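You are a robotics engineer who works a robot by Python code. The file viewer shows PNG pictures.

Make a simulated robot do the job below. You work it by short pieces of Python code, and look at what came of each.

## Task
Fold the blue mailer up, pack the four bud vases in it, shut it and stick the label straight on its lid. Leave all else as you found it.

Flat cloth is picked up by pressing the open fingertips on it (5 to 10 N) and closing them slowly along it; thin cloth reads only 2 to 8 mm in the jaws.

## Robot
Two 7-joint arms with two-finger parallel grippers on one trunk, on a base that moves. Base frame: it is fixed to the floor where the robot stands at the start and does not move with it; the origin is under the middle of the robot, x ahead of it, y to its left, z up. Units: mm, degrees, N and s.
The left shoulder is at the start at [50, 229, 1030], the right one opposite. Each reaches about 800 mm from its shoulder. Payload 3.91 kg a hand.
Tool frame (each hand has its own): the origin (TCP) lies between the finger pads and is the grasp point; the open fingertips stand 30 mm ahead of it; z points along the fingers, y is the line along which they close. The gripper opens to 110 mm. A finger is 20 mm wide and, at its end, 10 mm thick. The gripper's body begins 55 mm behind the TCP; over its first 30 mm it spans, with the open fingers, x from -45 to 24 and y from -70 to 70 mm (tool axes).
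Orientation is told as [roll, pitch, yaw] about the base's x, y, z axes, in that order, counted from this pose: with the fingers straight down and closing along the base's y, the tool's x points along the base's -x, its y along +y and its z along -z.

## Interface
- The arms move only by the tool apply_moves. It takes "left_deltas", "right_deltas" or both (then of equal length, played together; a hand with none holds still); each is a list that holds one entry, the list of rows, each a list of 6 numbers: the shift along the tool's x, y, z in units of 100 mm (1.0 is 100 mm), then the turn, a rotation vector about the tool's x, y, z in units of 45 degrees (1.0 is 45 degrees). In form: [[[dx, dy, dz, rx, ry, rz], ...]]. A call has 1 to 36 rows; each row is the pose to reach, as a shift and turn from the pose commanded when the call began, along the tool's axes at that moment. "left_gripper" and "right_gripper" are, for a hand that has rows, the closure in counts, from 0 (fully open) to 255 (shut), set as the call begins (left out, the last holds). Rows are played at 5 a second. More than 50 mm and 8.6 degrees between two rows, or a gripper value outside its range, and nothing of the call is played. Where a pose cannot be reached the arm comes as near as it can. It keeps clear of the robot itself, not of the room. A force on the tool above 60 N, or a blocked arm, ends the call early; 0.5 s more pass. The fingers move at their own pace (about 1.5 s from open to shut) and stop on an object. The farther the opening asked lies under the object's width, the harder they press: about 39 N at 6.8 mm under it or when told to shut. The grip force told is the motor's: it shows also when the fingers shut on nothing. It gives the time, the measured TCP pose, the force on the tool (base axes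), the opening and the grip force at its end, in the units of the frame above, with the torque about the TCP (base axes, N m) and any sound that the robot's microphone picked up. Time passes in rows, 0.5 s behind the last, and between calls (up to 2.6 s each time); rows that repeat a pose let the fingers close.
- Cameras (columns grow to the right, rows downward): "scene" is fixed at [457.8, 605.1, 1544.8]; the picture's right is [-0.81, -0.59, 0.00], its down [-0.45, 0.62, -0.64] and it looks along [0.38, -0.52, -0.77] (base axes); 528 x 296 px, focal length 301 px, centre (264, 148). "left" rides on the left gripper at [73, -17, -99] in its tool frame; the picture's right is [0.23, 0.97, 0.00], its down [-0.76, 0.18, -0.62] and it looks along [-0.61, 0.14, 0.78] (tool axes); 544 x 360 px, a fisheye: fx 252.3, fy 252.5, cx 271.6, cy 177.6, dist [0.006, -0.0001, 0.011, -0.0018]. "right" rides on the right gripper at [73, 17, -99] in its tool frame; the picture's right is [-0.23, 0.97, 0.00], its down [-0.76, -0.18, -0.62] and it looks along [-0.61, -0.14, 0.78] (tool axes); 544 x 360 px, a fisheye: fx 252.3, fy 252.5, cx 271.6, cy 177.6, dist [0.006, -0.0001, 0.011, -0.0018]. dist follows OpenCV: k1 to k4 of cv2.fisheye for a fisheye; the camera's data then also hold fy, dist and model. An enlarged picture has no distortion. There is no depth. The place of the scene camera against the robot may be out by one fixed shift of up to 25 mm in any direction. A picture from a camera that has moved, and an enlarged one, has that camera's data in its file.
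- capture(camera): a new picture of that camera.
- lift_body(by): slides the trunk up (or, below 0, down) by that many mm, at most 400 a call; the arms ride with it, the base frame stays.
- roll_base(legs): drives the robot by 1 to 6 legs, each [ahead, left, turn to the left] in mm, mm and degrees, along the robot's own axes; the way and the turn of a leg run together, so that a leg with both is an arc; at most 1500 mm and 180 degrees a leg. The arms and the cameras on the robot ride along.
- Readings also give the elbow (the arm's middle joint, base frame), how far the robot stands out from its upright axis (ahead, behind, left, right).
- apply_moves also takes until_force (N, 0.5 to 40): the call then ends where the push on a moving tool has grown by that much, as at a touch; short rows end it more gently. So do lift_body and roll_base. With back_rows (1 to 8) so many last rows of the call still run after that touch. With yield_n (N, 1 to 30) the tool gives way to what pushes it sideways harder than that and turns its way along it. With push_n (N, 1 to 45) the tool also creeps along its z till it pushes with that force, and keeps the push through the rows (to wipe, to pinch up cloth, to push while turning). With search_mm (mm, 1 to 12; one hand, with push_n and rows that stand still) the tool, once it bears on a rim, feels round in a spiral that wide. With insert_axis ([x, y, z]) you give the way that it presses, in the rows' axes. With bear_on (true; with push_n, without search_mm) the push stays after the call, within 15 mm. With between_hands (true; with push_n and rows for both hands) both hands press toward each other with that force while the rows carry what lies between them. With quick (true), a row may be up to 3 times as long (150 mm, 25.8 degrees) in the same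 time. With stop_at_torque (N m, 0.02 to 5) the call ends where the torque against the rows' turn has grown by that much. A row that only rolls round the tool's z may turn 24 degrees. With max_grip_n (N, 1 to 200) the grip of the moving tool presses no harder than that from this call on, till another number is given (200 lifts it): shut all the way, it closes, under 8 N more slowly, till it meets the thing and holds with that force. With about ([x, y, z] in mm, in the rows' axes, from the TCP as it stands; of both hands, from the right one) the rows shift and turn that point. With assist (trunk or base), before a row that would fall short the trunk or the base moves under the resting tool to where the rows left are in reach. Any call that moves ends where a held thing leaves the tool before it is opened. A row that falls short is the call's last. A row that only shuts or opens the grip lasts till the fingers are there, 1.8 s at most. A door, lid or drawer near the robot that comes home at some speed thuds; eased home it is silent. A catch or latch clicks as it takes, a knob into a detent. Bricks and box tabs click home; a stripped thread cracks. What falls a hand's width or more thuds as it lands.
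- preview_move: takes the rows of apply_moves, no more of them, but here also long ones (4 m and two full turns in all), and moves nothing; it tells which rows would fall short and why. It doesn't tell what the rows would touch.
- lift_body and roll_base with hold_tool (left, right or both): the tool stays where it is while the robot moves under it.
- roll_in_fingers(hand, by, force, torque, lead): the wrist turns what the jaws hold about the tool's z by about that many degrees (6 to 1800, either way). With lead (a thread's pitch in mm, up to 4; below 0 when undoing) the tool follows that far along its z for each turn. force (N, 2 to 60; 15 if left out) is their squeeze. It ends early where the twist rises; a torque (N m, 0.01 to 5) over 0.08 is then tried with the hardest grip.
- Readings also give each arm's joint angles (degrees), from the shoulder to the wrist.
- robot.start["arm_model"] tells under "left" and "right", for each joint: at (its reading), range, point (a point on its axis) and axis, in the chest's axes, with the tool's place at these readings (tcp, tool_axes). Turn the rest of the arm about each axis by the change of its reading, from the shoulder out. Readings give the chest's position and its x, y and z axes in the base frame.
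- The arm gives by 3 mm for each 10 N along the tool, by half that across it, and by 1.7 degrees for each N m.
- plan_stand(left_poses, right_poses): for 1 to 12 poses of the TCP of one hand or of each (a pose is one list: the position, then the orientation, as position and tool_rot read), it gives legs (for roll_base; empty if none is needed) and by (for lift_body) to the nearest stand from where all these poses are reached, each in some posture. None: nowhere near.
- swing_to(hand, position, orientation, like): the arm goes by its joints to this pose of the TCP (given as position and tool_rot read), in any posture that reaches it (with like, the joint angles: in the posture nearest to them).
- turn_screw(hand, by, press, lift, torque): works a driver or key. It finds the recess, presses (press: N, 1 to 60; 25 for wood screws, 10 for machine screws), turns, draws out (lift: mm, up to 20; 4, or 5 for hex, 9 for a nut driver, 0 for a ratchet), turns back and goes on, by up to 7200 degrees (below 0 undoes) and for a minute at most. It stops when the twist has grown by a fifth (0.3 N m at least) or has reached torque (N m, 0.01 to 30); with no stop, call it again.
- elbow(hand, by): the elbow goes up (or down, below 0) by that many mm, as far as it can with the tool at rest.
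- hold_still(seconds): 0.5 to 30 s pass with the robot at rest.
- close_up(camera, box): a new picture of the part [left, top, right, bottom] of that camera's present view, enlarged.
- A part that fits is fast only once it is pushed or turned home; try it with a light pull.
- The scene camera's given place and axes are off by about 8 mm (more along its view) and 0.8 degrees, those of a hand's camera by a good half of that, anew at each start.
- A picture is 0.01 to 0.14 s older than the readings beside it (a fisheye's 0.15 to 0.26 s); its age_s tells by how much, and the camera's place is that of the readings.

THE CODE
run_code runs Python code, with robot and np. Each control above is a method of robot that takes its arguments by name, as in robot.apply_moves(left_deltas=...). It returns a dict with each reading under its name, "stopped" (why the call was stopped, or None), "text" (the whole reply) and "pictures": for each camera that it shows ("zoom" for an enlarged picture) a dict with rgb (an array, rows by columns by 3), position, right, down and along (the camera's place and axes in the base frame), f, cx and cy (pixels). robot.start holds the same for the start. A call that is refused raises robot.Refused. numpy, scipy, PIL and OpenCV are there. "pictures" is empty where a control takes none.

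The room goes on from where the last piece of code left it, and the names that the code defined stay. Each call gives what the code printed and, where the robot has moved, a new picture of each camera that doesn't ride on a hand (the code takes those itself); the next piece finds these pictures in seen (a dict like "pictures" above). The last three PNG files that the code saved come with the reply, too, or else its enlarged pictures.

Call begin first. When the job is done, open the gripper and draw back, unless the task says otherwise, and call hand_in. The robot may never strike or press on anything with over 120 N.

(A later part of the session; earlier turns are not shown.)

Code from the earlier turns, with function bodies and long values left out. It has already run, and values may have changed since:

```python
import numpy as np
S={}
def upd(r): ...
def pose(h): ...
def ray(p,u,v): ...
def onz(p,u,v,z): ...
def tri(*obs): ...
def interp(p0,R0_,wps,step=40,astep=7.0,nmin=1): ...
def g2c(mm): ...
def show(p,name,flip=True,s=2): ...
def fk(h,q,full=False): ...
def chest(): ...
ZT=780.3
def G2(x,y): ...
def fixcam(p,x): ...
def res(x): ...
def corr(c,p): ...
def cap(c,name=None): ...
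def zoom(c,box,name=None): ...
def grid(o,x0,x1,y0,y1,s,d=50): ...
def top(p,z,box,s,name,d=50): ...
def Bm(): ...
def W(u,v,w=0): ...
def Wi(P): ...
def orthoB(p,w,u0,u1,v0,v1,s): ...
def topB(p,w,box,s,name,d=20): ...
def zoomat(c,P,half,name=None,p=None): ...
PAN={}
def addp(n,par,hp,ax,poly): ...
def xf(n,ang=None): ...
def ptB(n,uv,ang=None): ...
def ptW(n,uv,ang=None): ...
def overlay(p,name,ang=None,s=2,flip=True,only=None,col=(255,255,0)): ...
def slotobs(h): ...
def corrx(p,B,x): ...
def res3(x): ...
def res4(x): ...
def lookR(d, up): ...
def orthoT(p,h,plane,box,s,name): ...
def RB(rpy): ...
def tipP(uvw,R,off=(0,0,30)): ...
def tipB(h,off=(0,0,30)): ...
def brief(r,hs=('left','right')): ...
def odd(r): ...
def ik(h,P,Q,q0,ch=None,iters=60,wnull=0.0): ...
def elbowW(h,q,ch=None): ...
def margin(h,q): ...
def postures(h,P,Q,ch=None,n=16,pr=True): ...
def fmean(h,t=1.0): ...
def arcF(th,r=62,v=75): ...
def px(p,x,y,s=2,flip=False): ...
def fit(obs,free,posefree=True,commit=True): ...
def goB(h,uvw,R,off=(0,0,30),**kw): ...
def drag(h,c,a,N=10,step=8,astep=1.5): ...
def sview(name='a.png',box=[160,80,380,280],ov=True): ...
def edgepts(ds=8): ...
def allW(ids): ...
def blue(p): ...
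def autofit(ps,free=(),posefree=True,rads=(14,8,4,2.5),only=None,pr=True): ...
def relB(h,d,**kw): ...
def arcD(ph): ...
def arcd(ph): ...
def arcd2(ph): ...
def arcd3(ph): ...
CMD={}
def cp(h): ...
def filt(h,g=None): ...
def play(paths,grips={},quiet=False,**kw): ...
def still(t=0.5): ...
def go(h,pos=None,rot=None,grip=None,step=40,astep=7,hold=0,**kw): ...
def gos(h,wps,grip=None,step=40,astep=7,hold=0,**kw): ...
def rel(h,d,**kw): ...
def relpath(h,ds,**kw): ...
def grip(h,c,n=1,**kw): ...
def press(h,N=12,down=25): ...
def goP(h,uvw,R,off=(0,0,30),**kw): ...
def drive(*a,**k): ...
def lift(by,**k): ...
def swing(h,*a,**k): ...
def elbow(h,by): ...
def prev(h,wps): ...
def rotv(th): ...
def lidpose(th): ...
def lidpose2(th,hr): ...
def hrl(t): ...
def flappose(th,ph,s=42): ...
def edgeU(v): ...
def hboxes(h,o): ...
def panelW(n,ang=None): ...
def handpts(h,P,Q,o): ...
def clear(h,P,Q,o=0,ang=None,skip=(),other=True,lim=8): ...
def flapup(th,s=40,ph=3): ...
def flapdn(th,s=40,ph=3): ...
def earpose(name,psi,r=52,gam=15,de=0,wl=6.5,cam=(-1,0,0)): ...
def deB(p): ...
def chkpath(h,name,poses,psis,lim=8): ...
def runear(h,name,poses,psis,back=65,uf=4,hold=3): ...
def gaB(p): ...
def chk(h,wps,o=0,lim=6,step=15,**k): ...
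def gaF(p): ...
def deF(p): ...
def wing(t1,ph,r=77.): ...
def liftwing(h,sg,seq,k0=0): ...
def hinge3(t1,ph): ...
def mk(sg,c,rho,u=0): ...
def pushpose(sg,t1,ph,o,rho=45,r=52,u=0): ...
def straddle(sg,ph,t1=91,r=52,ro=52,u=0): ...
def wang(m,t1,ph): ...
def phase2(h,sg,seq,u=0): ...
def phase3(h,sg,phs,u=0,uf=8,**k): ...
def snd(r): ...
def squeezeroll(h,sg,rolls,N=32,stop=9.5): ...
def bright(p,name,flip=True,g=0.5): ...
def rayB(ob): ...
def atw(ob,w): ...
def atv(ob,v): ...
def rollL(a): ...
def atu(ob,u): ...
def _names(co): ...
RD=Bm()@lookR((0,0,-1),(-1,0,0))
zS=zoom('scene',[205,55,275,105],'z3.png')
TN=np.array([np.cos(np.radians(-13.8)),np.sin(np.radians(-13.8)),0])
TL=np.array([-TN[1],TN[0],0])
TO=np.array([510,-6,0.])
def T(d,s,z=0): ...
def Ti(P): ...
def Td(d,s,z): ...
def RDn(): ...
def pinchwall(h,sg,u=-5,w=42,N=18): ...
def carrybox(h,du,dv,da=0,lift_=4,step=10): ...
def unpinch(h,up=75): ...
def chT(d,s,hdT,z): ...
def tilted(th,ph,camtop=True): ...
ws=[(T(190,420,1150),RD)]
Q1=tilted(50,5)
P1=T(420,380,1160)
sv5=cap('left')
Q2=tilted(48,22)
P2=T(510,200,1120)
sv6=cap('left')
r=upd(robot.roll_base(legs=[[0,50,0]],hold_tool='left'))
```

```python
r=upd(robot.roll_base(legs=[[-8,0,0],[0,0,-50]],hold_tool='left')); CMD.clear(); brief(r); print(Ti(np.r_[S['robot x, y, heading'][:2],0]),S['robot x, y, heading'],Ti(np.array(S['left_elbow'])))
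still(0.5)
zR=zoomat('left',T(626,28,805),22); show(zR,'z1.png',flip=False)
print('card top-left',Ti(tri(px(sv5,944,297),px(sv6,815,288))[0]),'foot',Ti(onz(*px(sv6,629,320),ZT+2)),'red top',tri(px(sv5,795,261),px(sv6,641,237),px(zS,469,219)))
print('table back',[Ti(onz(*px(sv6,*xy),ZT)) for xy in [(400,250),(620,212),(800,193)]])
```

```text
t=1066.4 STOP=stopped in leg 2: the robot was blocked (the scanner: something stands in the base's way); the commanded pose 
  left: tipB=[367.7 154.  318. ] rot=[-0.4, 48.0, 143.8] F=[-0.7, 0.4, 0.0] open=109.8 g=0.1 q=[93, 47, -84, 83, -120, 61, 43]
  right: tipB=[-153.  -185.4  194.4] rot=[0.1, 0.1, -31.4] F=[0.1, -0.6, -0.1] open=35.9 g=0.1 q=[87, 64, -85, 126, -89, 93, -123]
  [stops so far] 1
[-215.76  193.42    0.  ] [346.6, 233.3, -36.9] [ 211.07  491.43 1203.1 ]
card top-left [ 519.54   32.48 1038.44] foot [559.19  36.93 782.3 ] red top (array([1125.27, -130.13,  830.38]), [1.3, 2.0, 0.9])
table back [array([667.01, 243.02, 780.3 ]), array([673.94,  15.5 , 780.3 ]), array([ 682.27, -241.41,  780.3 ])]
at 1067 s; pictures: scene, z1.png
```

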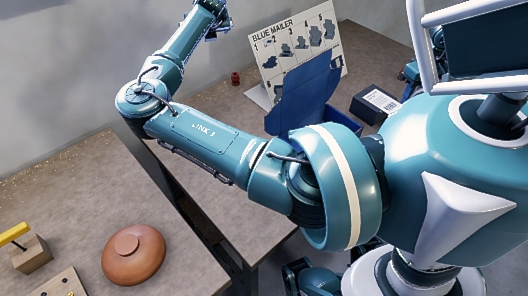

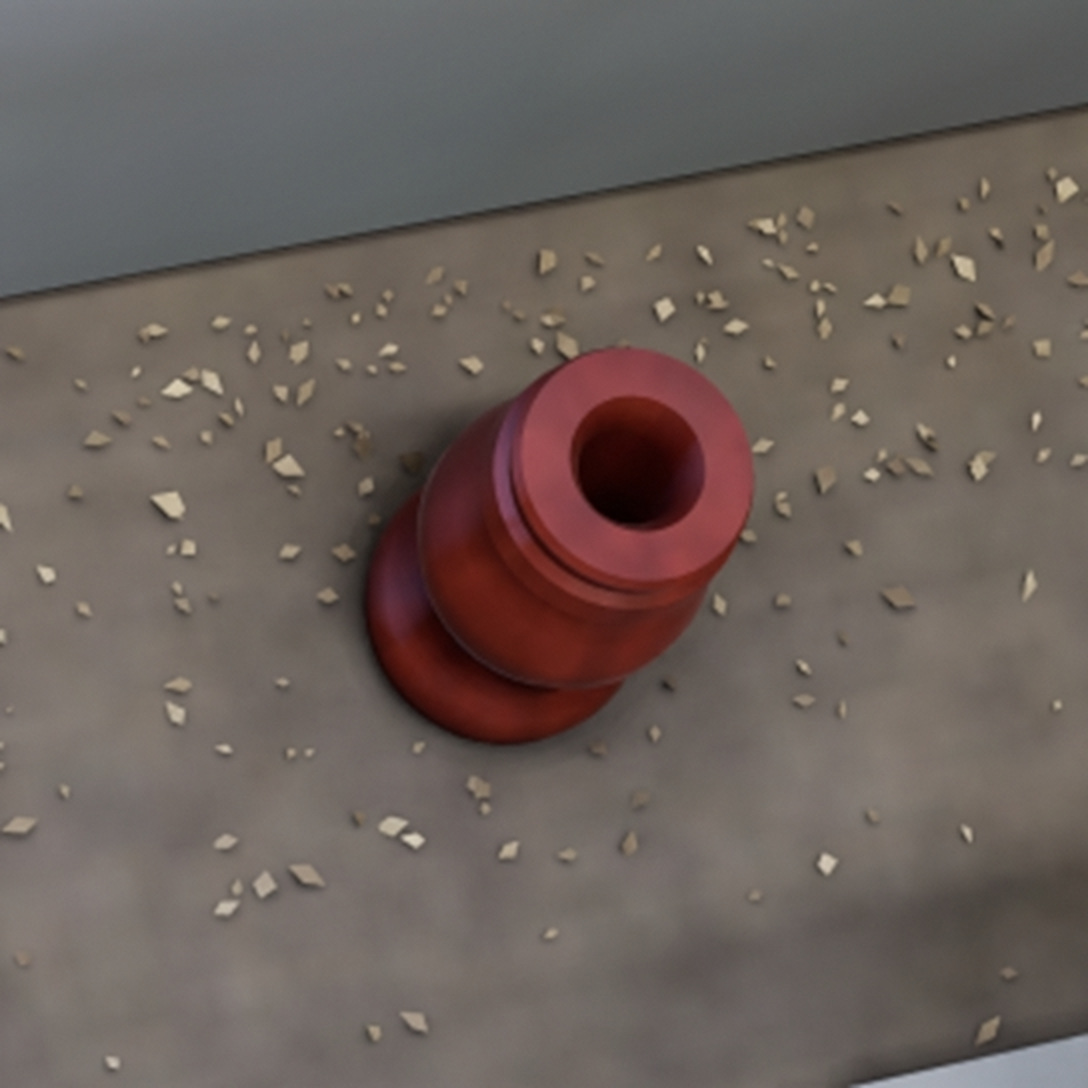

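```python
def baseT():
    b=S['robot x, y, heading']; t=Ti(np.r_[b[:2],0]); return np.array([t[0],t[1],b[2]+13.8])
def driveT(d,s,hd=None,hold=None,first='move'):
    b=baseT(); a=np.radians(b[2]); legs=[]
    dh=0 if hd is None else hd-b[2]
    if first=='turn' and abs(dh)>0.5: legs.append([0,0,float(dh)]); a+=np.radians(dh)
    e=np.array([d,s])-b[:2]; loc=[float(np.cos(a)*e[0]+np.sin(a)*e[1]),float(-np.sin(a)*e[0]+np.cos(a)*e[1])]
    if np.hypot(*loc)>2: legs.append(loc+[0])
    if first!='turn' and abs(dh)>0.5: legs.append([0,0,float(dh)])
    r=upd(robot.roll_base(legs=legs,**({'hold_tool':hold} if hold else {}))); CMD.clear()
    print('baseT',baseT(),r['stopped'],snd(r),'chest z',S['chest position'][2]); 
    for h in ('left','right'): print('  ',h,'T',Ti(pose(h)[0]),'elbow',Ti(np.array(S[h+'_elbow'])),np.round(S[h+'_joint angles']).astype(int).tolist(),S[h+'_opening'])
    return r
driveT(-215,78,-55,hold='left');
```

```text
baseT [-212.91   80.75  -24.1 ] stopped in leg 2: the robot was blocked (the scanner: something stands in the base's way); the commanded pose is now the measured one [] chest z 1184.3
   left T [ 511.03  195.85 1118.  ] elbow [ 170.99  459.66 1191.8 ] [91, 65, -80, 90, -113, 58, 32] 109.8
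   right T [  16.4  -288.11 1004.6 ] elbow [-229.73 -459.46 1177.7 ] [87, 64, -85, 126, -89, 93, -123] 35.9
at 1072 s; pictures: scene
```

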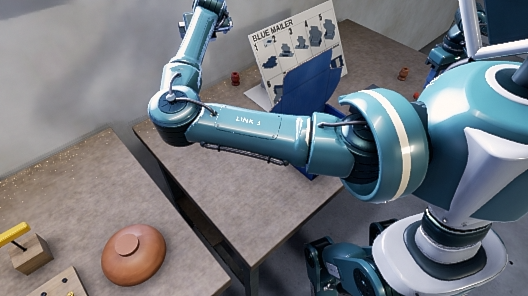

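```python
driveT(-218,150,None,hold='left')
r=upd(robot.lift_body(by=-170,hold_tool='both')); CMD.clear(); brief(r); print(S['chest position'],Ti(np.array(S['left_elbow'])),Ti(np.array(S['right_elbow'])))
```

```text
baseT [-218.6   147.52  -24.6 ] None [] chest z 1185.0
   left T [ 510.86  193.65 1120.3 ] elbow [ 194.99  479.35 1192.2 ] [91, 55, -80, 87, -118, 61, 38] 109.8
   right T [  10.44 -221.09 1005.9 ] elbow [-235.33 -386.8  1178.1 ] [87, 64, -85, 126, -89, 93, -123] 35.9
t=1077.1
  left: tipB=[367.4 153.8 318.3] rot=[-0.5, 48.0, 143.7] F=[-0.8, 0.0, -0.9] open=109.8 g=0.2 q=[108, 45, -75, 70, -109, 78, 26]
  right: tipB=[-165.3 -236.2  196.7] rot=[0.1, 0.0, -32.6] F=[-0.2, -0.2, 0.7] open=35.9 g=0.0 q=[107, 58, -74, 115, -67, 113, -122]
  [stops so far] 2
[333.1, 188.8, 1014.1] [ 201.87  437.48 1091.4 ] [-210.49 -380.18 1072.4 ]
at 1077 s; pictures: scene
```

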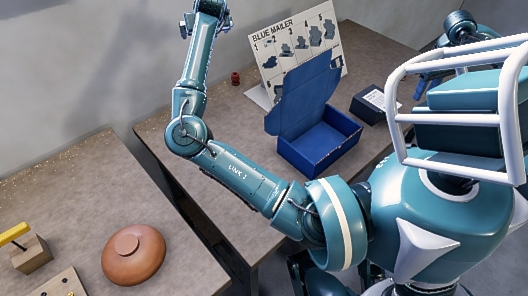

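```python
driveT(-218,148,-46,hold='left')
print(S['stands out'])
```

```text
baseT [-219.72  145.8   -45.4 ] None [] chest z 1014.2
   left T [ 510.89  196.85 1118.7 ] elbow [ 244.05  431.78 1049.  ] [111, 78, -70, 89, -112, 89, 26] 109.8
   right T [-138.06 -278.88 1004.9 ] elbow [-404.14 -347.64 1073.8 ] [106, 58, -74, 116, -67, 113, -122] 35.9
[529.0, 295.0, 624.0, 547.0]
at 1081 s; pictures: scene
```

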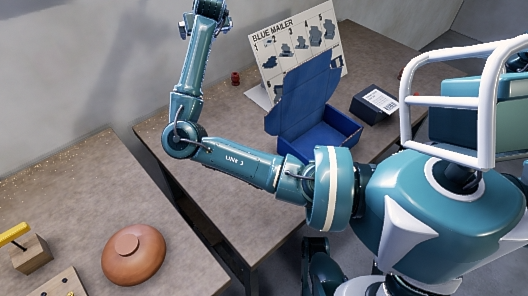

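```python
Xt=tri(px(zR,637,463),px(zS,469,219),px(sv5,795,261)); print('top',Xt,Ti(Xt[0]))
for z in (826,830,834): print(z,Ti(onz(*px(zR,637,463),z)),np.linalg.norm(onz(*px(zR,522,463),z)-onz(*px(zR,753,463),z)))
print('foot',Ti(onz(*px(zR,505,605),ZT+4)),np.linalg.norm(onz(*px(zR,505,605),ZT+4)-onz(*px(zR,367,605),ZT+4))*2)
VR=Xt[0].copy(); VR[2]=ZT
Qg=tilted(50,36); Pg=VR+np.array([0,0,29])-Qg[:,2]*8
ws=[(Pg-Qg[:,2]*90+np.array([0,0,70])+Td(0,25,0),Qg),(Pg-Qg[:,2]*65,Qg)]
def armT(h,P,Q):
    q,e=ik(h,P,Q,S[h+'_joint angles']); c,C=chest(); pts=fk(h,q,True)[2]@C.T+c; return np.round(q),e,[Ti(pts[i]).round() for i in (1,3,5)]
print(armT('left',*ws[0]),armT('left',Pg,Qg))
if prev('left',ws+[(Pg,Qg)]):
    gos('left',ws[:1],grip=g2c(62),step=25,until_force=8); print(Ti(np.array(S['left_elbow'])))
    still(0.5); sv7=cap('left'); show(sv7,'l1.png',flip=False)
```

```text
top (array([1125.66, -130.27,  830.04]), [1.5, 0.8, 1.1]) [627.54  26.17 830.04]
826 [628.59  22.68 826.  ] 27.48535403024015
830 [627.24  24.59 830.  ] 27.219342625625632
834 [625.89  26.51 834.  ] 26.953331221011137
foot [627.44  24.22 784.3 ] 35.25027841826916
(array([  90.,   75.,  -81.,   84., -108.,   52.,   23.]), np.float64(0.006542754061546948), [array([ -20.,  272., 1014.]), array([ 259.,  409., 1018.]), array([ 449.,  181., 1064.])]) (array([  79.,   57.,  -87.,   58., -106.,   33.,   19.]), np.float64(0.20906440513908664), [array([ -20.,  272., 1014.]), array([286., 316., 981.]), array([505., 115., 937.])])
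left every row is in reach
t=1089.7
  left: tipB=[415.1  46.8 143. ] rot=[-0.2, 49.8, 129.9] F=[0.0, 1.0, 0.0] open=61.6 g=0.0 q=[88, 75, -78, 84, -109, 53, 23]
  [stops so far] 2
[ 260.28  408.89 1017.7 ]
at 1090 s; pictures: scene, l1.png
```

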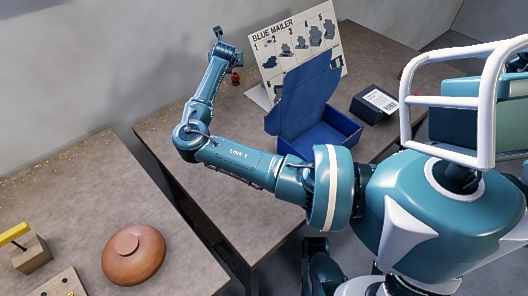

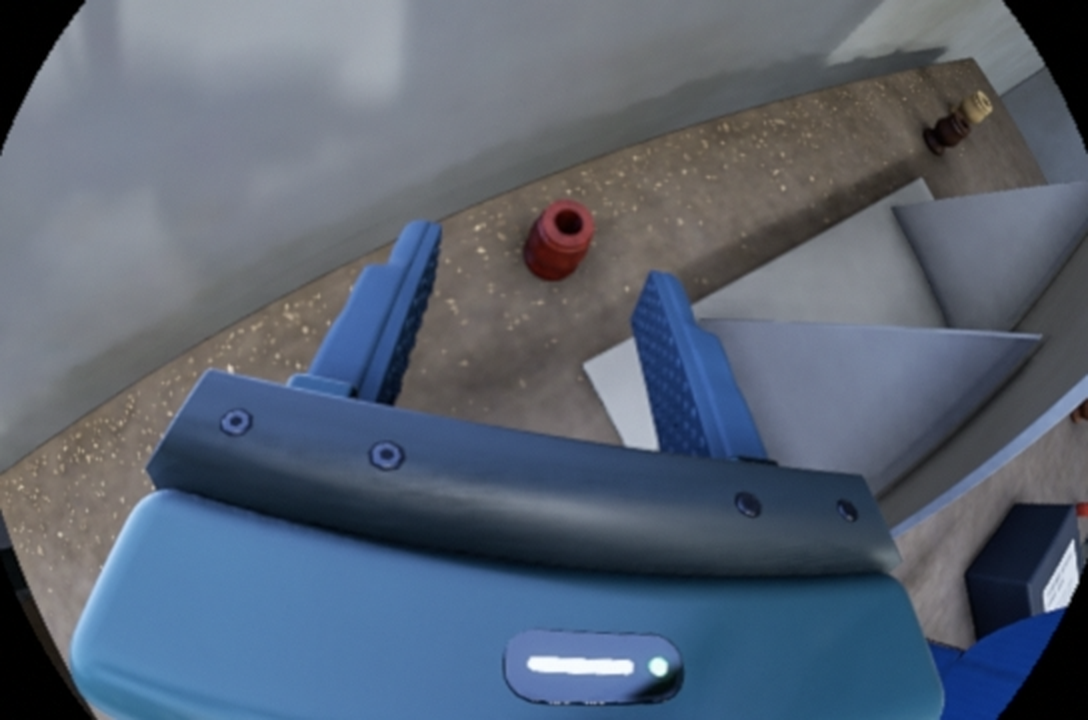

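```python
def oncard(ob):
    o,d=ray(*ob); n=Td(260,0,-151); p0=T(369,0,780); return o+d*((p0-o)@n)/(d@n)
print('gusset top',Ti(oncard(px(sv7,1040,337))),'foot',Ti(onz(*px(sv7,690,318),ZT+2)),'corner',Ti(onz(*px(sv7,584,364),ZT+2)),'2nd',Ti(onz(*px(sv7,893,206),ZT+2)),Ti(onz(*px(sv7,921,179),ZT+2)))
print('vase',Ti(onz(*px(sv7,568,220),830)))
cardp=[T(369+151*a,s,780+260*a) for a in np.linspace(0,1,28) for s in np.linspace(-386,34,43)]
for sg_ in (-5,-350):
    cardp+=[T(369+a*185+b*130,sg_,782+b*225) for a in np.linspace(0,1,15) for b in np.linspace(0,1,15) if a+b<=1.001]
CARD=np.array(cardp)
def envclear(h,P,Q,o,q=None):
    out={}; L=(CARD-P)@Q
    for k,(lo,hi) in hboxes(h,o).items():
        out['card:'+k]=round(float(np.linalg.norm(np.maximum(0,np.maximum(np.array(lo)-L,L-np.array(hi))),axis=1).min()))
    X=handpts(h,P,Q,o); dd=(X-TO)@TN; ss=(X-TO)@TL; out['wall']=round(float((675-0.03*ss-dd).min())); out['table']=round(float(X[:,2].min()-ZT))
    q,e=ik(h,P,Q,S[h+'_joint angles'] if q is None else q); c,C=chest(); pts=fk(h,q,True)[2]@C.T+c
    A=np.vstack([np.linspace(pts[1],pts[3],15),np.linspace(pts[3],pts[5],15)]); BX=np.vstack([panelW(n) for n in PAN])
    out['arm-card']=round(float(np.linalg.norm(A[:,None]-CARD[None],axis=2).min()-58)); out['arm-box']=round(float(np.linalg.norm(A[:,None]-BX[None],axis=2).min()-62)); out['ik']=round(float(e),1)
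    return {k:v for k,v in out.items() if v<45}
for P_,Q_ in interp(*cp('left'),[ws[1],(Pg,Qg)],30): print(Ti(P_).round(),envclear('left',P_,Q_,62))
```

```text
gusset top [484.85 -55.21 979.48] foot [552.26 -39.42 782.3 ] corner [556.23  37.73 782.3 ] 2nd [ 556.6  -301.12  782.3 ] [ 567.62 -377.64  782.3 ]
vase [624.65  24.92 830.  ]
[570.  86. 921.] {'card:body': 20, 'ik': 0.0}
[574.  77. 899.] {'card:body': 19, 'ik': 0.0}
[578.  68. 878.] {'card:tip+': 42, 'card:fin+': 38, 'card:body': 18, 'ik': 0.1}
[582.  59. 856.] {'card:tip+': 35, 'card:fin+': 30, 'card:body': 23, 'wall': 43, 'ik': 0.0}
[596.  49. 842.] {'card:tip+': 35, 'card:fin+': 28, 'card:body': 15, 'wall': 29, 'table': 35, 'arm-card': 43, 'ik': 0.0}
[609.  40. 828.] {'card:tip+': 39, 'card:fin+': 28, 'card:body': 12, 'wall': 16, 'table': 21, 'arm-card': 35, 'ik': 0.0}
[623.  30. 814.] {'card:fin+': 28, 'card:body': 8, 'wall': 3, 'table': 7, 'arm-card': 32, 'ik': 0.1}
at 1090 s; pictures: none, as the robot has not moved
```

```python
cardp=[T(369+151*a,s,780+260*a) for a in np.linspace(0,1,28) for s in np.linspace(-386,34,43)]
for sg_ in (-42,-300):
    cardp+=[T(369+a*188+b*116,sg_,782+b*198) for a in np.linspace(0,1,15) for b in np.linspace(0,1,15) if a+b<=1.001]
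CARD=np.array(cardp)
VR=T(626,25,ZT); Qg=tilted(48,38); Pg=VR+np.array([0,0,30])-Qg[:,2]*12
for P_,Q_ in interp(*cp('left'),[(Pg-Qg[:,2]*55,Qg),(Pg,Qg)],30): print(Ti(P_).round(),envclear('left',P_,Q_,56))
gos('left',[(Pg-Qg[:,2]*55,Qg)],grip=g2c(56),step=12,until_force=5); still(0.5)
sv8=cap('left'); show(sv8,'l1.png',flip=False); print(Ti(np.array(S['left_elbow'])))
```

```text
[571.  85. 921.] {'card:body': 20, 'ik': 0.0}
[576.  75. 899.] {'card:body': 19, 'ik': 0.0}
[582.  65. 877.] {'card:body': 18, 'ik': 0.1}
[587.  56. 855.] {'card:body': 27, 'wall': 40, 'ik': 0.0}
[603.  43. 837.] {'wall': 24, 'table': 29, 'arm-card': 39, 'ik': 0.0}
[619.  30. 818.] {'card:body': 43, 'wall': 9, 'table': 11, 'arm-card': 33, 'ik': 0.0}
t=1094.5
  left: tipB=[435.3   8.4  55.3] rot=[0.0, 48.2, 128.4] F=[1.1, 0.0, 0.1] open=55.8 g=0.0 q=[79, 66, -81, 74, -110, 42, 22]
  [stops so far] 2
[276.25 369.87 993.3 ]
at 1095 s; pictures: scene, l1.png
```

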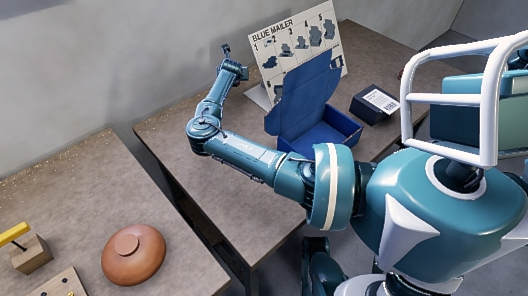

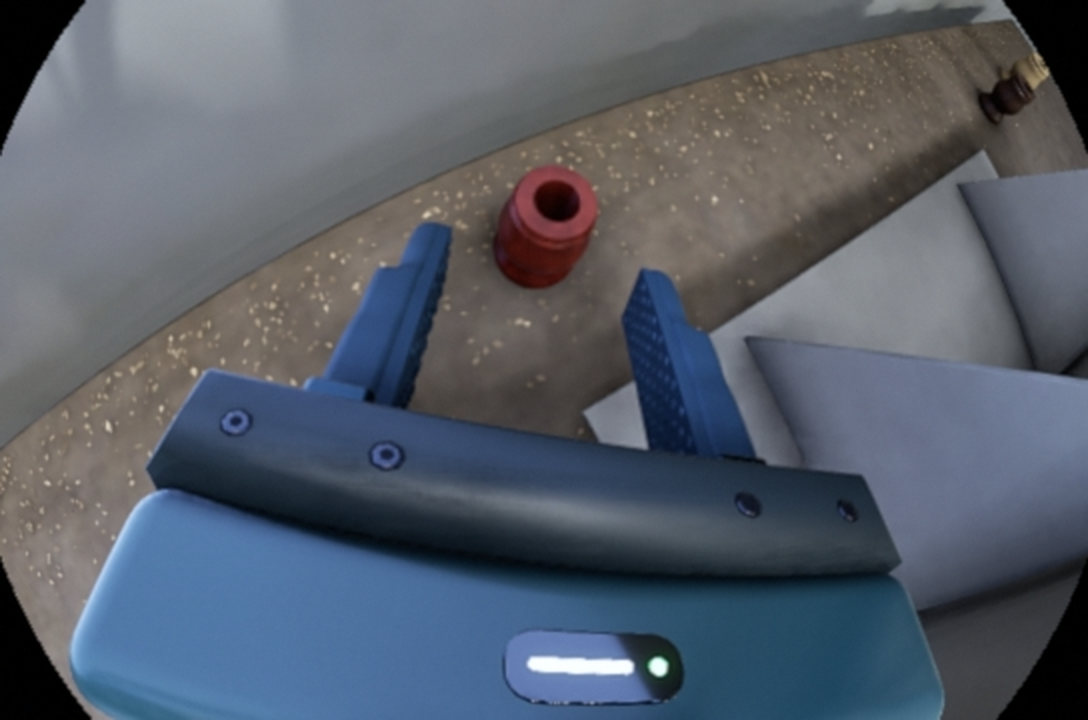

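```python
X=onz(*px(sv8,556,200),830); print(Ti(X),tri(px(sv8,556,200),px(sv7,568,220),px(zR,637,463),px(zS,469,219)))
Pm,Qm=pose('left'); print('in tool',(np.r_[X[:2],810]-Pm)@Qm)
VR=np.r_[X[:2],ZT]; Pg=VR+np.array([0,0,30])-Qg[:,2]*12
r=gos('left',[(Pg,Qg)],step=6,until_force=3); still(0.5)
sv9=cap('left'); show(sv9,'l1.png',flip=False)
X=onz(*px(sv9,560,220),830)
```

```text
[624.23  25.32 830.  ] (array([1122.82, -128.64,  833.39]), [1.4, 1.1, 1.7, 1.8])
in tool [-1.58  1.08 66.65]
t=1097.7
  left: tipB=[465.7 -18.6  16.8] rot=[-0.1, 48.2, 127.9] F=[-0.5, -0.2, -1.0] open=55.8 g=0.0 q=[76, 57, -80, 58, -105, 37, 13]
  [stops so far] 2
at 1098 s; pictures: scene, l1.png
```

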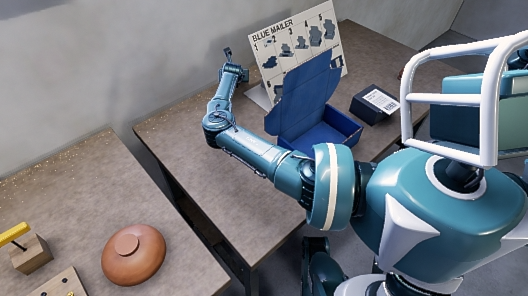

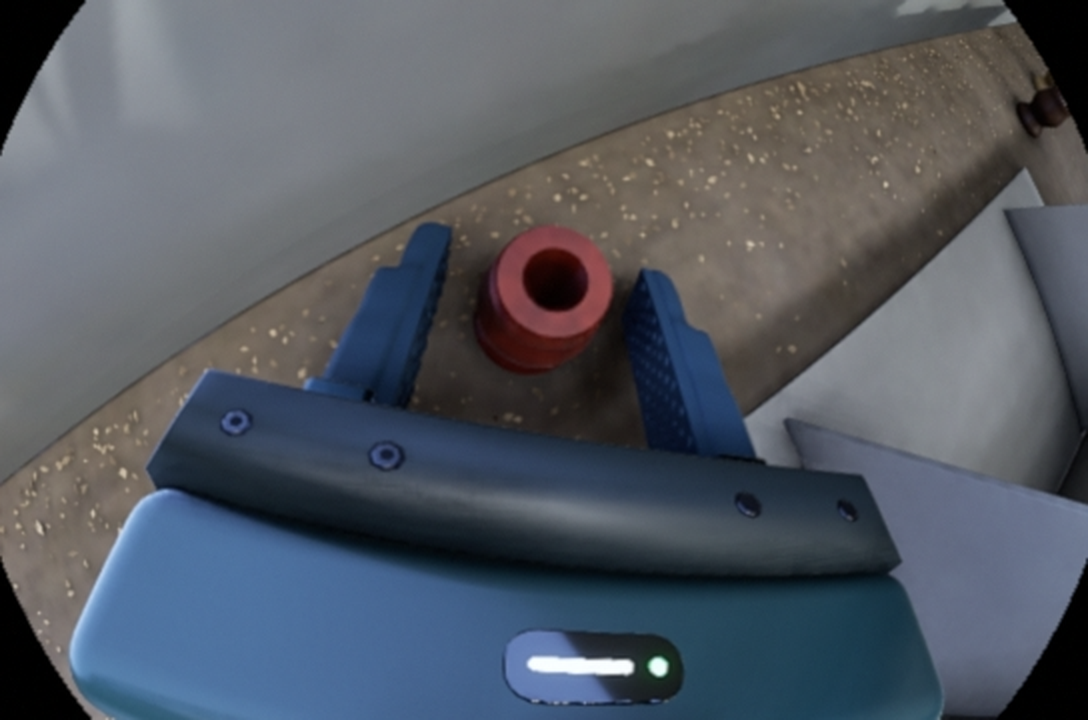

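```python
r=play({'left':[cp('left')]*8},{'left':255},quiet=True,max_grip_n=12); r=still(0.5); print(S['left_opening'],S['left_grasp_force'],r['left_mean force'],snd(r))
P,Q=cp('left'); GZ={'red':P[2]-ZT}
r=gos('left',[(P+np.array([0,0,12]),Q)],step=4,until_force=5); print(fmean('left',0.5))
sv10=cap('left'); show(sv10,'l1.png',flip=False)
```

```text
33.8 10.9 [-0.24, 0.41, -0.05] []
t=1102.8
  left: tipB=[465.2 -17.3  28.6] rot=[-0.1, 48.2, 127.8] F=[1.0, 0.4, -0.6] open=33.8 g=10.7 q=[77, 57, -80, 59, -106, 38, 13]
  [stops so far] 2
[ 0.51  0.13 -0.14]
at 1103 s; pictures: scene, l1.png
```

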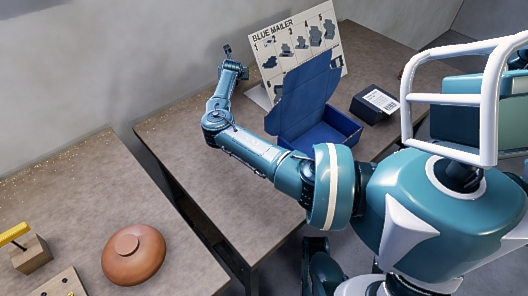

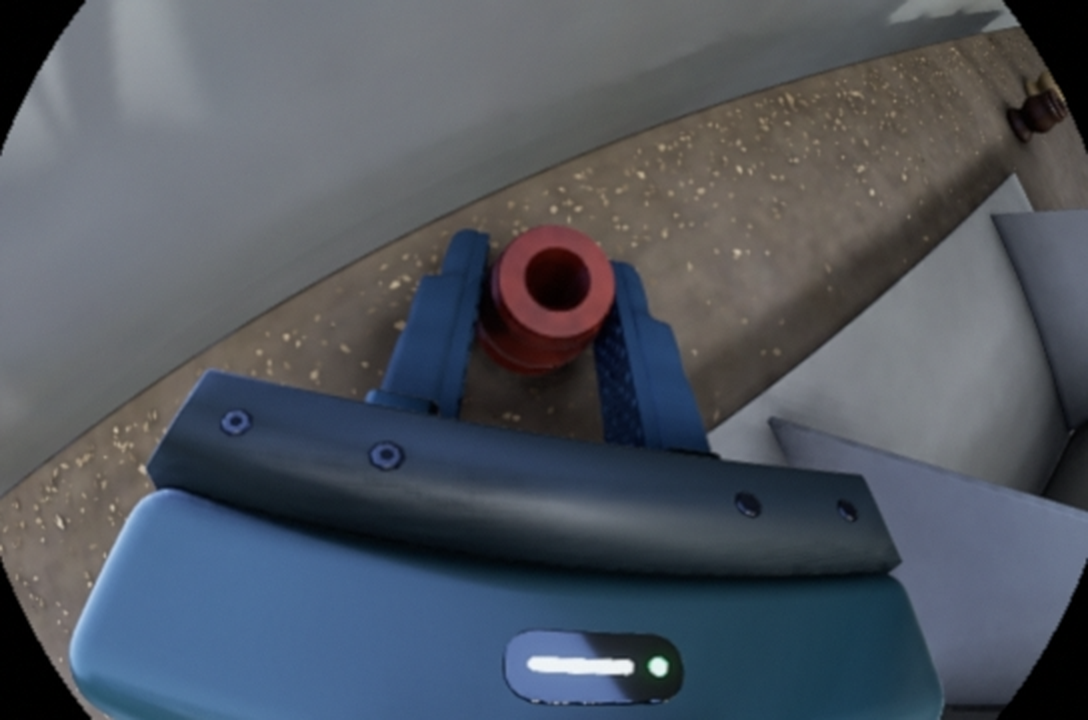

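```python
P,Q=cp('left'); Qs=tilted(48,10); Pst=T(450,270,ZT+GZ['red'])
ws=[(P+Td(-25,70,25),Q),(T(520,220,ZT+80),tilted(48,25)),(Pst+np.array([0,0,25]),Qs)]
for P_,Q_ in interp(*cp('left'),ws,50): print(Ti(P_).round(),envclear('left',P_,Q_,36))
if prev('left',ws+[(Pst,Qs)]):
    gos('left',ws,step=15,astep=3); still(0.5)
    r=gos('left',[(Pst+np.array([0,0,4]),Qs)],step=5,until_force=2,quiet=True); print(r['stopped'])
    r=gos('left',[(Pst-np.array([0,0,4]),Qs)],step=0.8,until_force=1.5); print(fmean('left',0.5),pose('left')[0][2]-ZT,GZ)
    p=cap('left'); show(p,'l1.png',flip=False)
```

```text
[605.  66. 842.] {'wall': 28, 'table': 34, 'ik': 0.0}
[592. 101. 855.] {'wall': 39, 'ik': 0.2}
[568. 140. 856.] {'ik': 0.1}
[544. 180. 858.] {'ik': 0.0}
[520. 220. 860.] {'ik': 0.1}
[497. 237. 854.] {'ik': 0.0}
[473. 253. 849.] {'table': 41, 'ik': 0.0}
[450. 270. 843.] {'table': 35, 'ik': 0.0}
left every row is in reach
t=1108.2
  left: tipB=[309.2 234.8  43. ] rot=[0.1, 47.9, 156.2] F=[-0.6, 0.1, 0.6] open=33.8 g=10.7 q=[73, 107, -86, 121, -138, 52, 71]
  [stops so far] 2
None
t=1112.5 STOP=stopped in row 9 (left hand): the force on the tool changed by as much as was asked; the commanded pose now li
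  left: tipB=[311.1 236.5  16.7] rot=[-0.2, 47.9, 156.2] F=[-0.7, 0.6, 1.0] open=33.8 g=10.2 q=[71, 106, -90, 120, -144, 49, 76]
  [stops so far] 2
[-0.04  0.35 -0.08] 36.80000000000007 {'red': np.float64(37.41038159292236)}
at 1113 s; pictures: scene, l1.png
```

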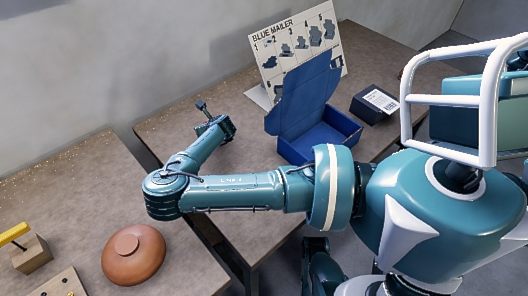

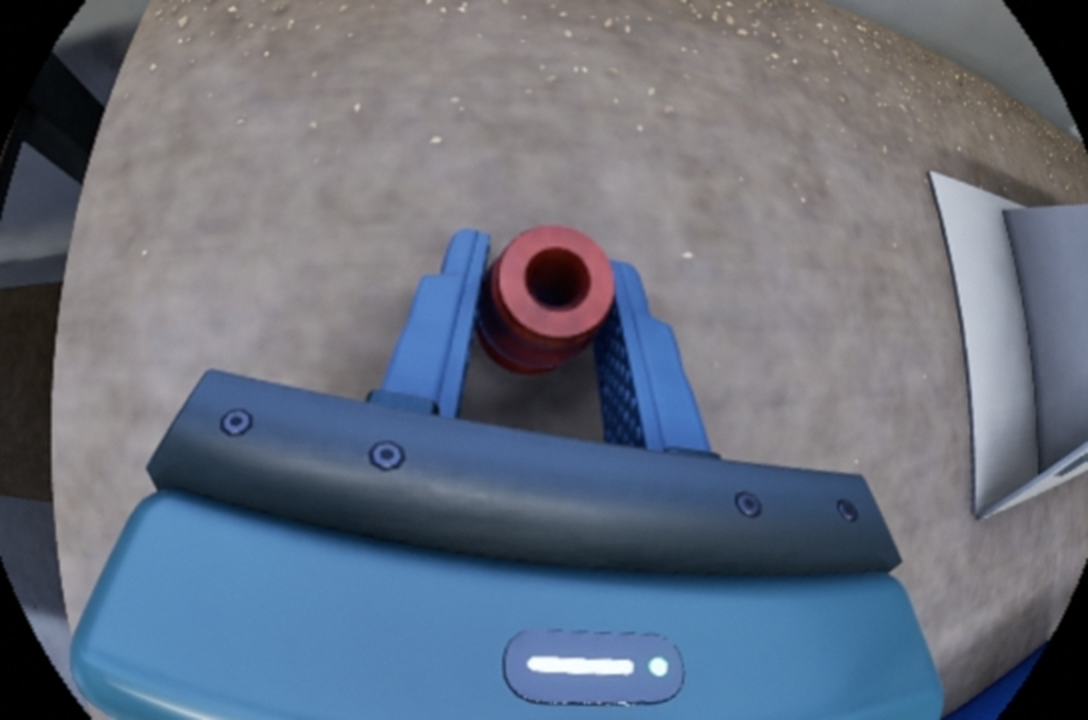

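```python
r=grip('left',g2c(60),5); print(snd(r))
P,Q=cp('left'); VR=P+Q[:,2]*12; VR[2]=ZT; print(Ti(VR))
gos('left',[(P+np.array([0,0,45])-Q[:,2]*10,Q),(T(500,330,1080),tilted(48,5))],step=25); still(0.5)
p=cap('left'); show(p,'l1.png',flip=False)
QV=lookR((0,0,-1),Td(-1,0,0)); 
postures('left',T(420,330,1050),QV); print('grasp'); postures('left',VR+np.array([0,0,45]),QV)
```

```text
[]
[459.55 268.61 780.3 ]
t=1117.5
  left: tipB=[361.6 297.1 279.4] rot=[0.0, 48.1, 160.8] F=[-0.4, 0.3, -0.3] open=59.4 g=0.1 q=[80, 99, -45, 98, -113, 86, 34]
  [stops so far] 2
left [125, 7, 85, 79, 55, 97, 136] margin 18 elbow [ 731.   81. 1194.]
left [123, 7, 82, 79, -122, -99, -45] margin 16 elbow [ 736.   76. 1183.]
left [11, 123, -9, 79, 121, -100, 31] margin 15 elbow [ 776.  409. 1180.]
left [11, 122, -9, 79, -59, 100, -149] margin 15 elbow [ 776.  409. 1180.]
grasp
left [-23, 105, 7, 84, 106, -76, 41] margin 39 elbow [ 838.  374. 1085.]
left [-22, 107, 5, 84, -72, 74, -139] margin 33 elbow [ 837.  371. 1092.]
left [99, 4, 100, 84, 80, 81, 139] margin 27 elbow [ 748.   25. 1061.]
left [96, 4, 97, 84, -97, -83, -42] margin 27 elbow [ 748.   23. 1047.]
left [75, 86, -74, 84, -91, 91, -137] margin 24 elbow [ 841.  387. 1010.]
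left [54, 85, -51, 84, 87, -93, 43] margin 22 elbow [ 841.  386. 1001.]
at 1118 s; pictures: scene, l1.png
```

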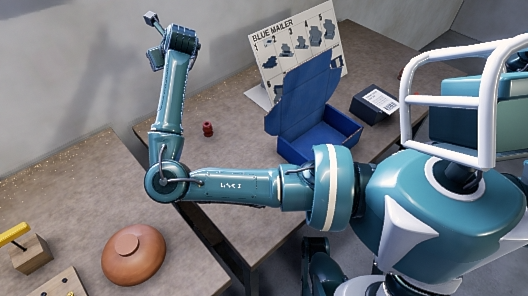

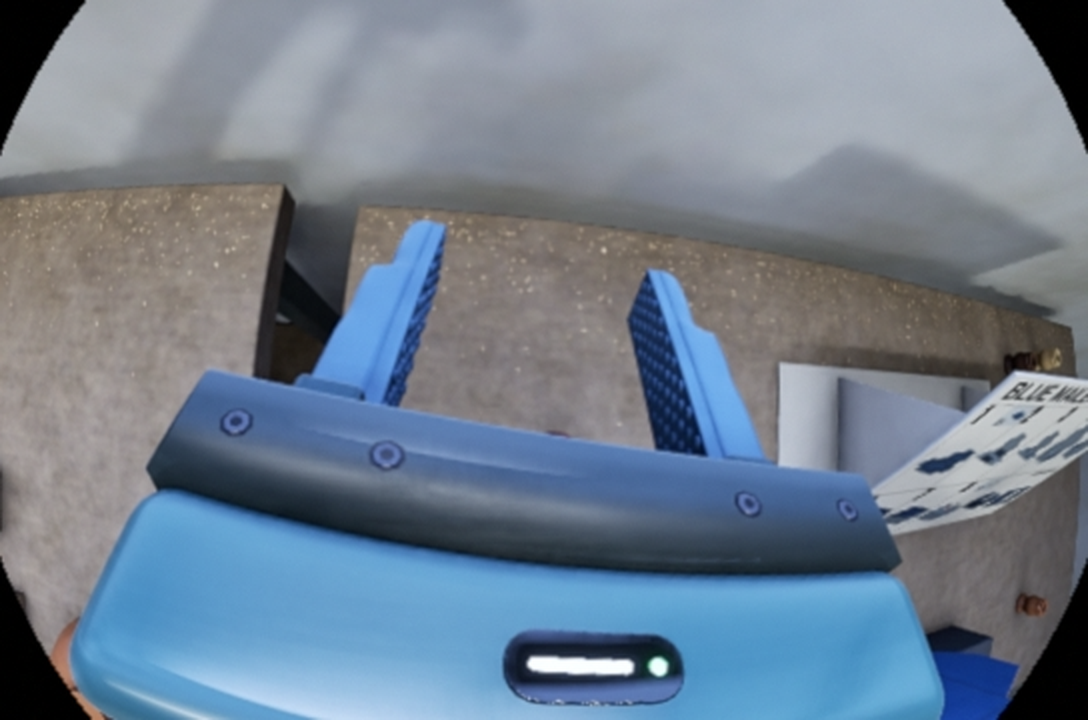

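```python
ws=[(T(470,320,980),lookR((0,0,-1),Td(1,0.3,0))),(T(460,310,960),lookR((0,0,-1),Td(0,1,0)))]
if prev('left',ws):
    gos('left',ws,quiet=True)
    ws=[(VR+np.array([0,0,130]),QV)]
    if prev('left',ws+[(VR+np.array([0,0,45]),QV)]):
        gos('left',ws); still(0.5); p=cap('left','l1.png'); print(Ti(np.array(S['left_elbow'])))
```

```text
left every row is in reach
left left hand would fall short: row 1, 2 (row 1: joint 7 at its end (1 is at the shoulder); short by 34.0 mm and 48.0 degrees; another posture of the arm reaches the last pose; with assist the robot looks for a place from which the rows are in reach)
at 1122 s; pictures: scene
```

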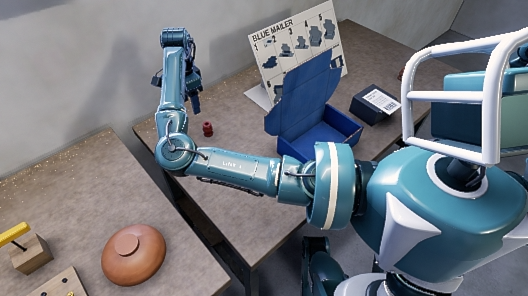

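```python
print(S['left_joint angles'])
Pq=T(460,300,960)
gos('left',[(Pq,lookR((0,0,-1),Td(1,0,0))),(Pq,lookR((0,0,-1),Td(0.3,-1,0)))],quiet=True); print(S['left_joint angles'])
ws=[(Pq,QV),(VR+np.array([0,0,130]),QV)]
if prev('left',ws+[(VR+np.array([0,0,45]),QV)]):
    gos('left',ws); still(0.5); p=cap('left','l1.png'); print(Ti(np.array(S['left_elbow'])))
```

```text
[106.4, 86.2, -83.7, 78.6, -93.3, 112.3, 127.2]
[98.8, 84.9, -75.7, 78.5, -94.0, 112.9, -35.2]
left every row is in reach
t=1131.6
  left: tipB=[296.6 237.5 100. ] rot=[-0.2, 0.2, -13.8] F=[0.1, -0.1, -0.6] open=59.4 g=0.0 q=[88, 84, -74, 82, -92, 104, -137]
  [stops so far] 2
[ 235.72  451.46 1028.6 ]
at 1132 s; pictures: scene, l1.png
```

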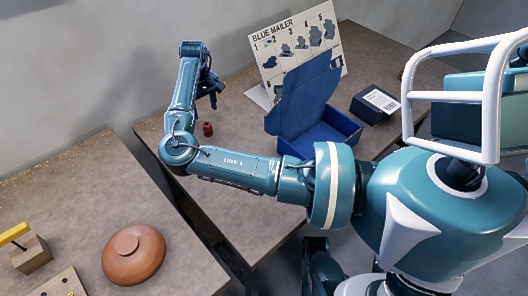

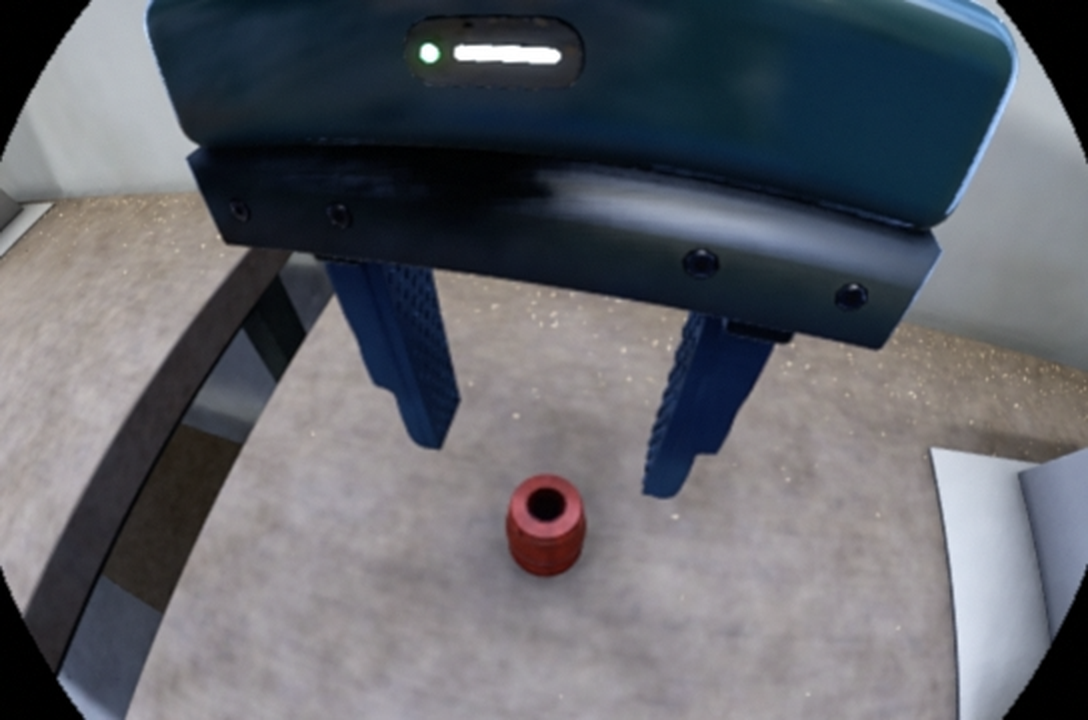

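```python
X=onz(*px(p,546,504,2,True),ZT+51); print(Ti(X),Ti(VR))
VR=np.r_[(X[:2]+VR[:2])/2,ZT]
def takevase(h,V,Q,name,dz_=30,ahead=14):
    Pg=V+np.array([0,0,dz_])-Q[:,2]*ahead
    r=gos(h,[(Pg-Q[:,2]*45,Q)],step=12,until_force=3,quiet=True)
    if r['stopped']: print('STOP',r['stopped']); return False
    still(0.5)
    r=gos(h,[(Pg,Q)],step=7,until_force=3,quiet=True)
    if r['stopped']: print('STOP',r['stopped']); return False
    r=play({h:[cp(h)]*8},{h:255},quiet=True,max_grip_n=12); r=still(0.5); print(S[h+'_opening'],S[h+'_grasp_force'],r[h+'_mean force'],snd(r))
    P,Q_=cp(h); GZ[name]=P[2]-ZT
    gos(h,[(P+np.array([0,0,15]),Q_)],step=5,quiet=True); still(0.5); cap(h,h[0]+'1.png'); return True
takevase('left',VR,QV,'red'); print(GZ)
```

```text
[460.36 266.88 831.3 ] [459.55 268.61 780.3 ]
33.6 9.8 [-0.14, 0.16, 0.67] []
{'red': np.float64(43.75)}
at 1143 s; pictures: scene, l1.png
```

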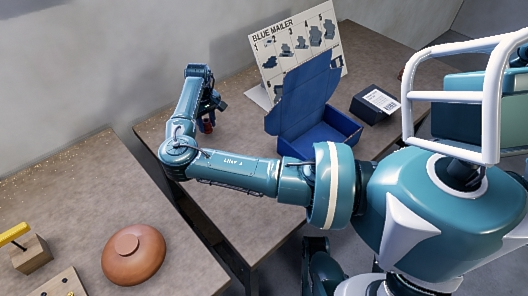

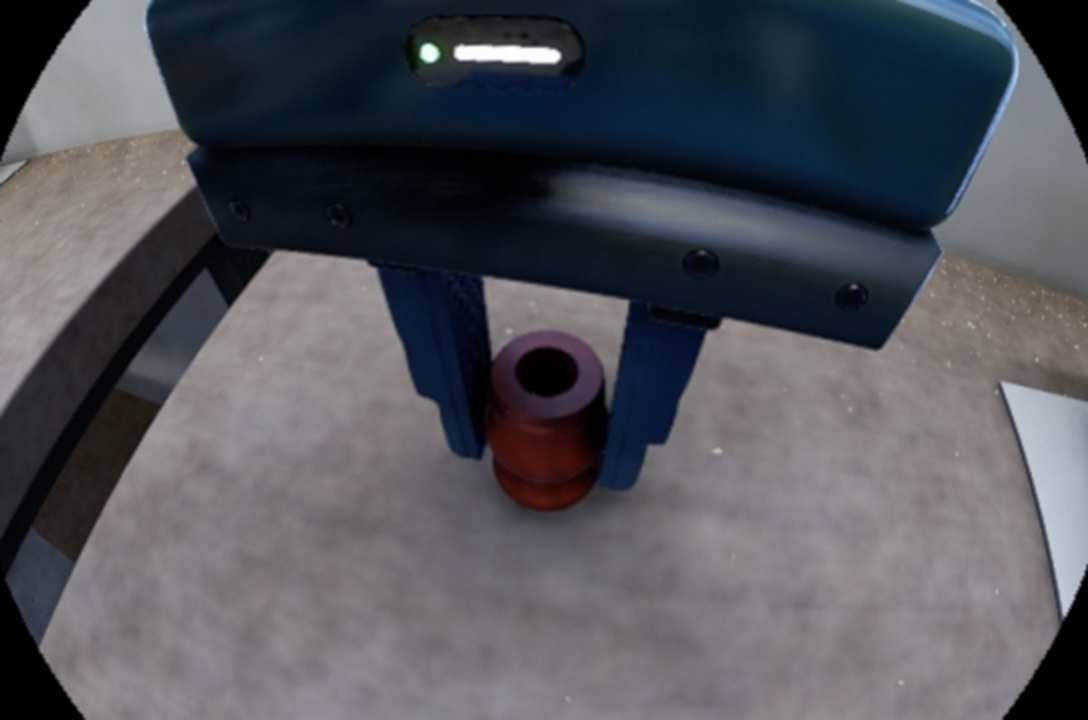

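```python
gos('left',[(T(330,350,930),QV)],step=20)
driveT(-225,146,-5,hold='left')
r=upd(robot.lift_body(by=150,hold_tool='left')); CMD.clear(); print(r['stopped'],S['chest position'])
ws=[(T(150,340,960),RDn())]
if prev('left',ws): gos('left',ws,step=20)
print(Ti(pose('right')[0]))
```

```text
t=1145.0
  left: tipB=[168.4 323.9 121.3] rot=[0.0, -0.2, -13.8] F=[-0.1, 0.5, 0.1] open=33.6 g=10.0 q=[83, 112, -66, 113, -81, 105, -132]
  [stops so far] 2
baseT [-223.64  148.75   -5.9 ] None [] chest z 1023.3
   left T [330.48 341.08 929.  ] elbow [ 118.32  531.57 1019.8 ] [87, 39, -67, 80, -96, 110, -136] 33.6
   right T [ 109.49 -128.39 1005.  ] elbow [ -49.99 -353.22 1075.3 ] [106, 58, -74, 116, -68, 112, -122] 35.9
None [328.4, 190.5, 1170.9]
left every row is in reach
t=1156.8
  left: tipB=[ -9.3 320.9 149.3] rot=[0.0, -0.3, -12.3] F=[0.5, -0.3, -1.1] open=33.6 g=10.1 q=[67, 61, -69, 128, -99, 97, -108]
  [stops so far] 2
[ 111.18 -129.   1155.2 ]
at 1157 s; pictures: scene
```

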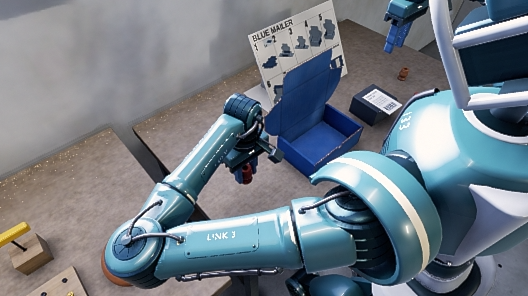

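```python
driveT(-222,-130,-2); still(0.5)
pl=cap('left'); autofit([pl],free=(),rads=(6,4,2.5)); overlay(pl,'l1.png'); print(tipB('left'))
```

```text
baseT [-220.33 -126.3    -1.8 ] None [] chest z 1174.5
   left T [137.16  88.47 958.8 ] elbow [   2.68  355.91 1111.2 ] [67, 61, -69, 128, -99, 97, -107] 33.6
   right T [ 131.   -381.98 1155.4 ] elbow [  -8.45 -612.91 1227.1 ] [105, 58, -74, 116, -68, 112, -121] 35.9
fit [679.64 -27.53] -11.57 {} n 148 med 0.13
[-29.88  70.5  148.4 ]
at 1161 s; pictures: scene, l1.png
```

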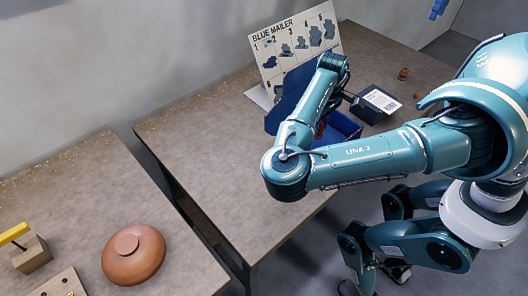

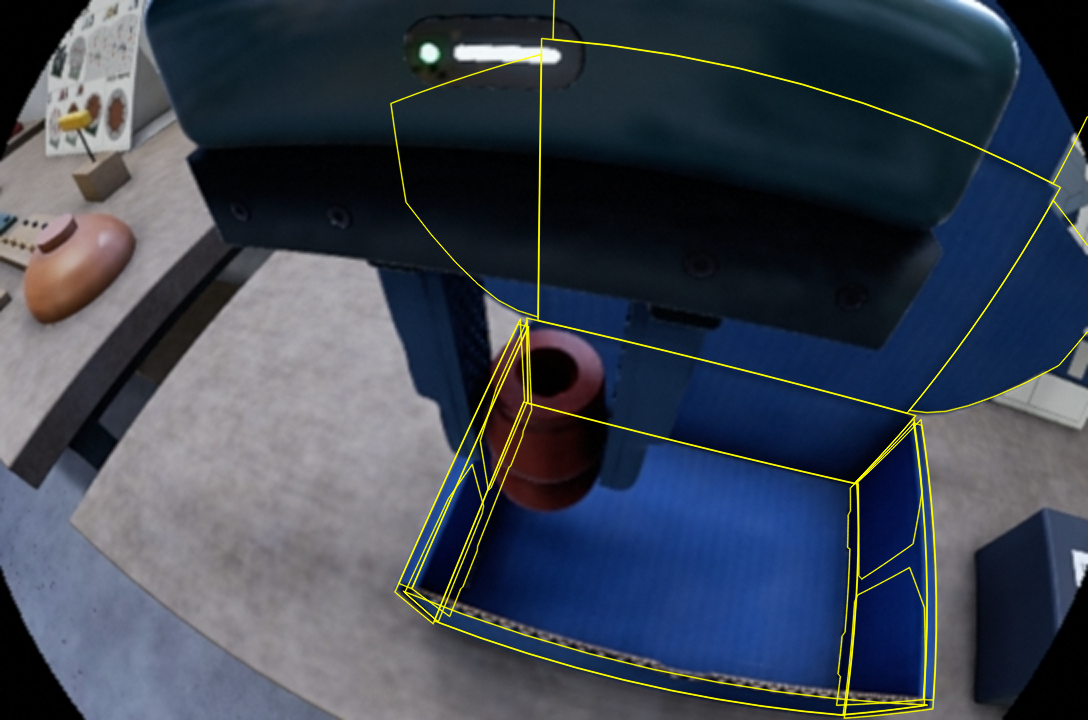

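```python
def putvase(h,u,v,name,Q=None,ahead=14):
    Q=RDn() if Q is None else Q
    off=Q[:,2]*ahead; Pp=W(u,v,2.3+GZ[name])-np.r_[off[:2],0]
    ws=[(Pp+np.array([0,0,100]),Q),(Pp+np.array([0,0,7]),Q)]
    w=chk(h,ws,50,lim=10)
    if any(k_!='low' and v_<4 for k_,v_ in w.items()): return False
    if not prev(h,ws): return False
    gos(h,ws[:1],step=15,quiet=True); still(0.5)
    r=gos(h,ws[1:],step=8,until_force=3,quiet=True)
    if r['stopped']: print('STOP',tipB(h)); return False
    r=gos(h,[(Pp-np.array([0,0,3]),Q)],step=0.8,until_force=1.5,quiet=True); print('down',r['stopped'],Wi(pose(h)[0]),2.3+GZ[name],fmean(h,0.5))
    r=grip(h,g2c(50),4); print(snd(r),S[h+'_opening'])
    r=gos(h,[(cp(h)[0]+np.array([0,0,50]),Q),(cp(h)[0]+np.array([0,0,105])-Bm()@np.array([25,0,0]),Q)],step=12,quiet=True); print(snd(r)); still(0.5)
    cap(h,h[0]+'1.png'); return True
putvase('left',18,40,'red')
```

```text
left clearance {}
left every row is in reach
down stopped in row 11 (left hand): the force on the tool changed by as much as was asked; the commanded pose now lies on the row's line, as far along as the tool got [18.94 39.42 48.3 ] 46.05 [-0.43 -0.1  -0.03]
[] 49.8
[]
at 1174 s; pictures: scene, l1.png
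```

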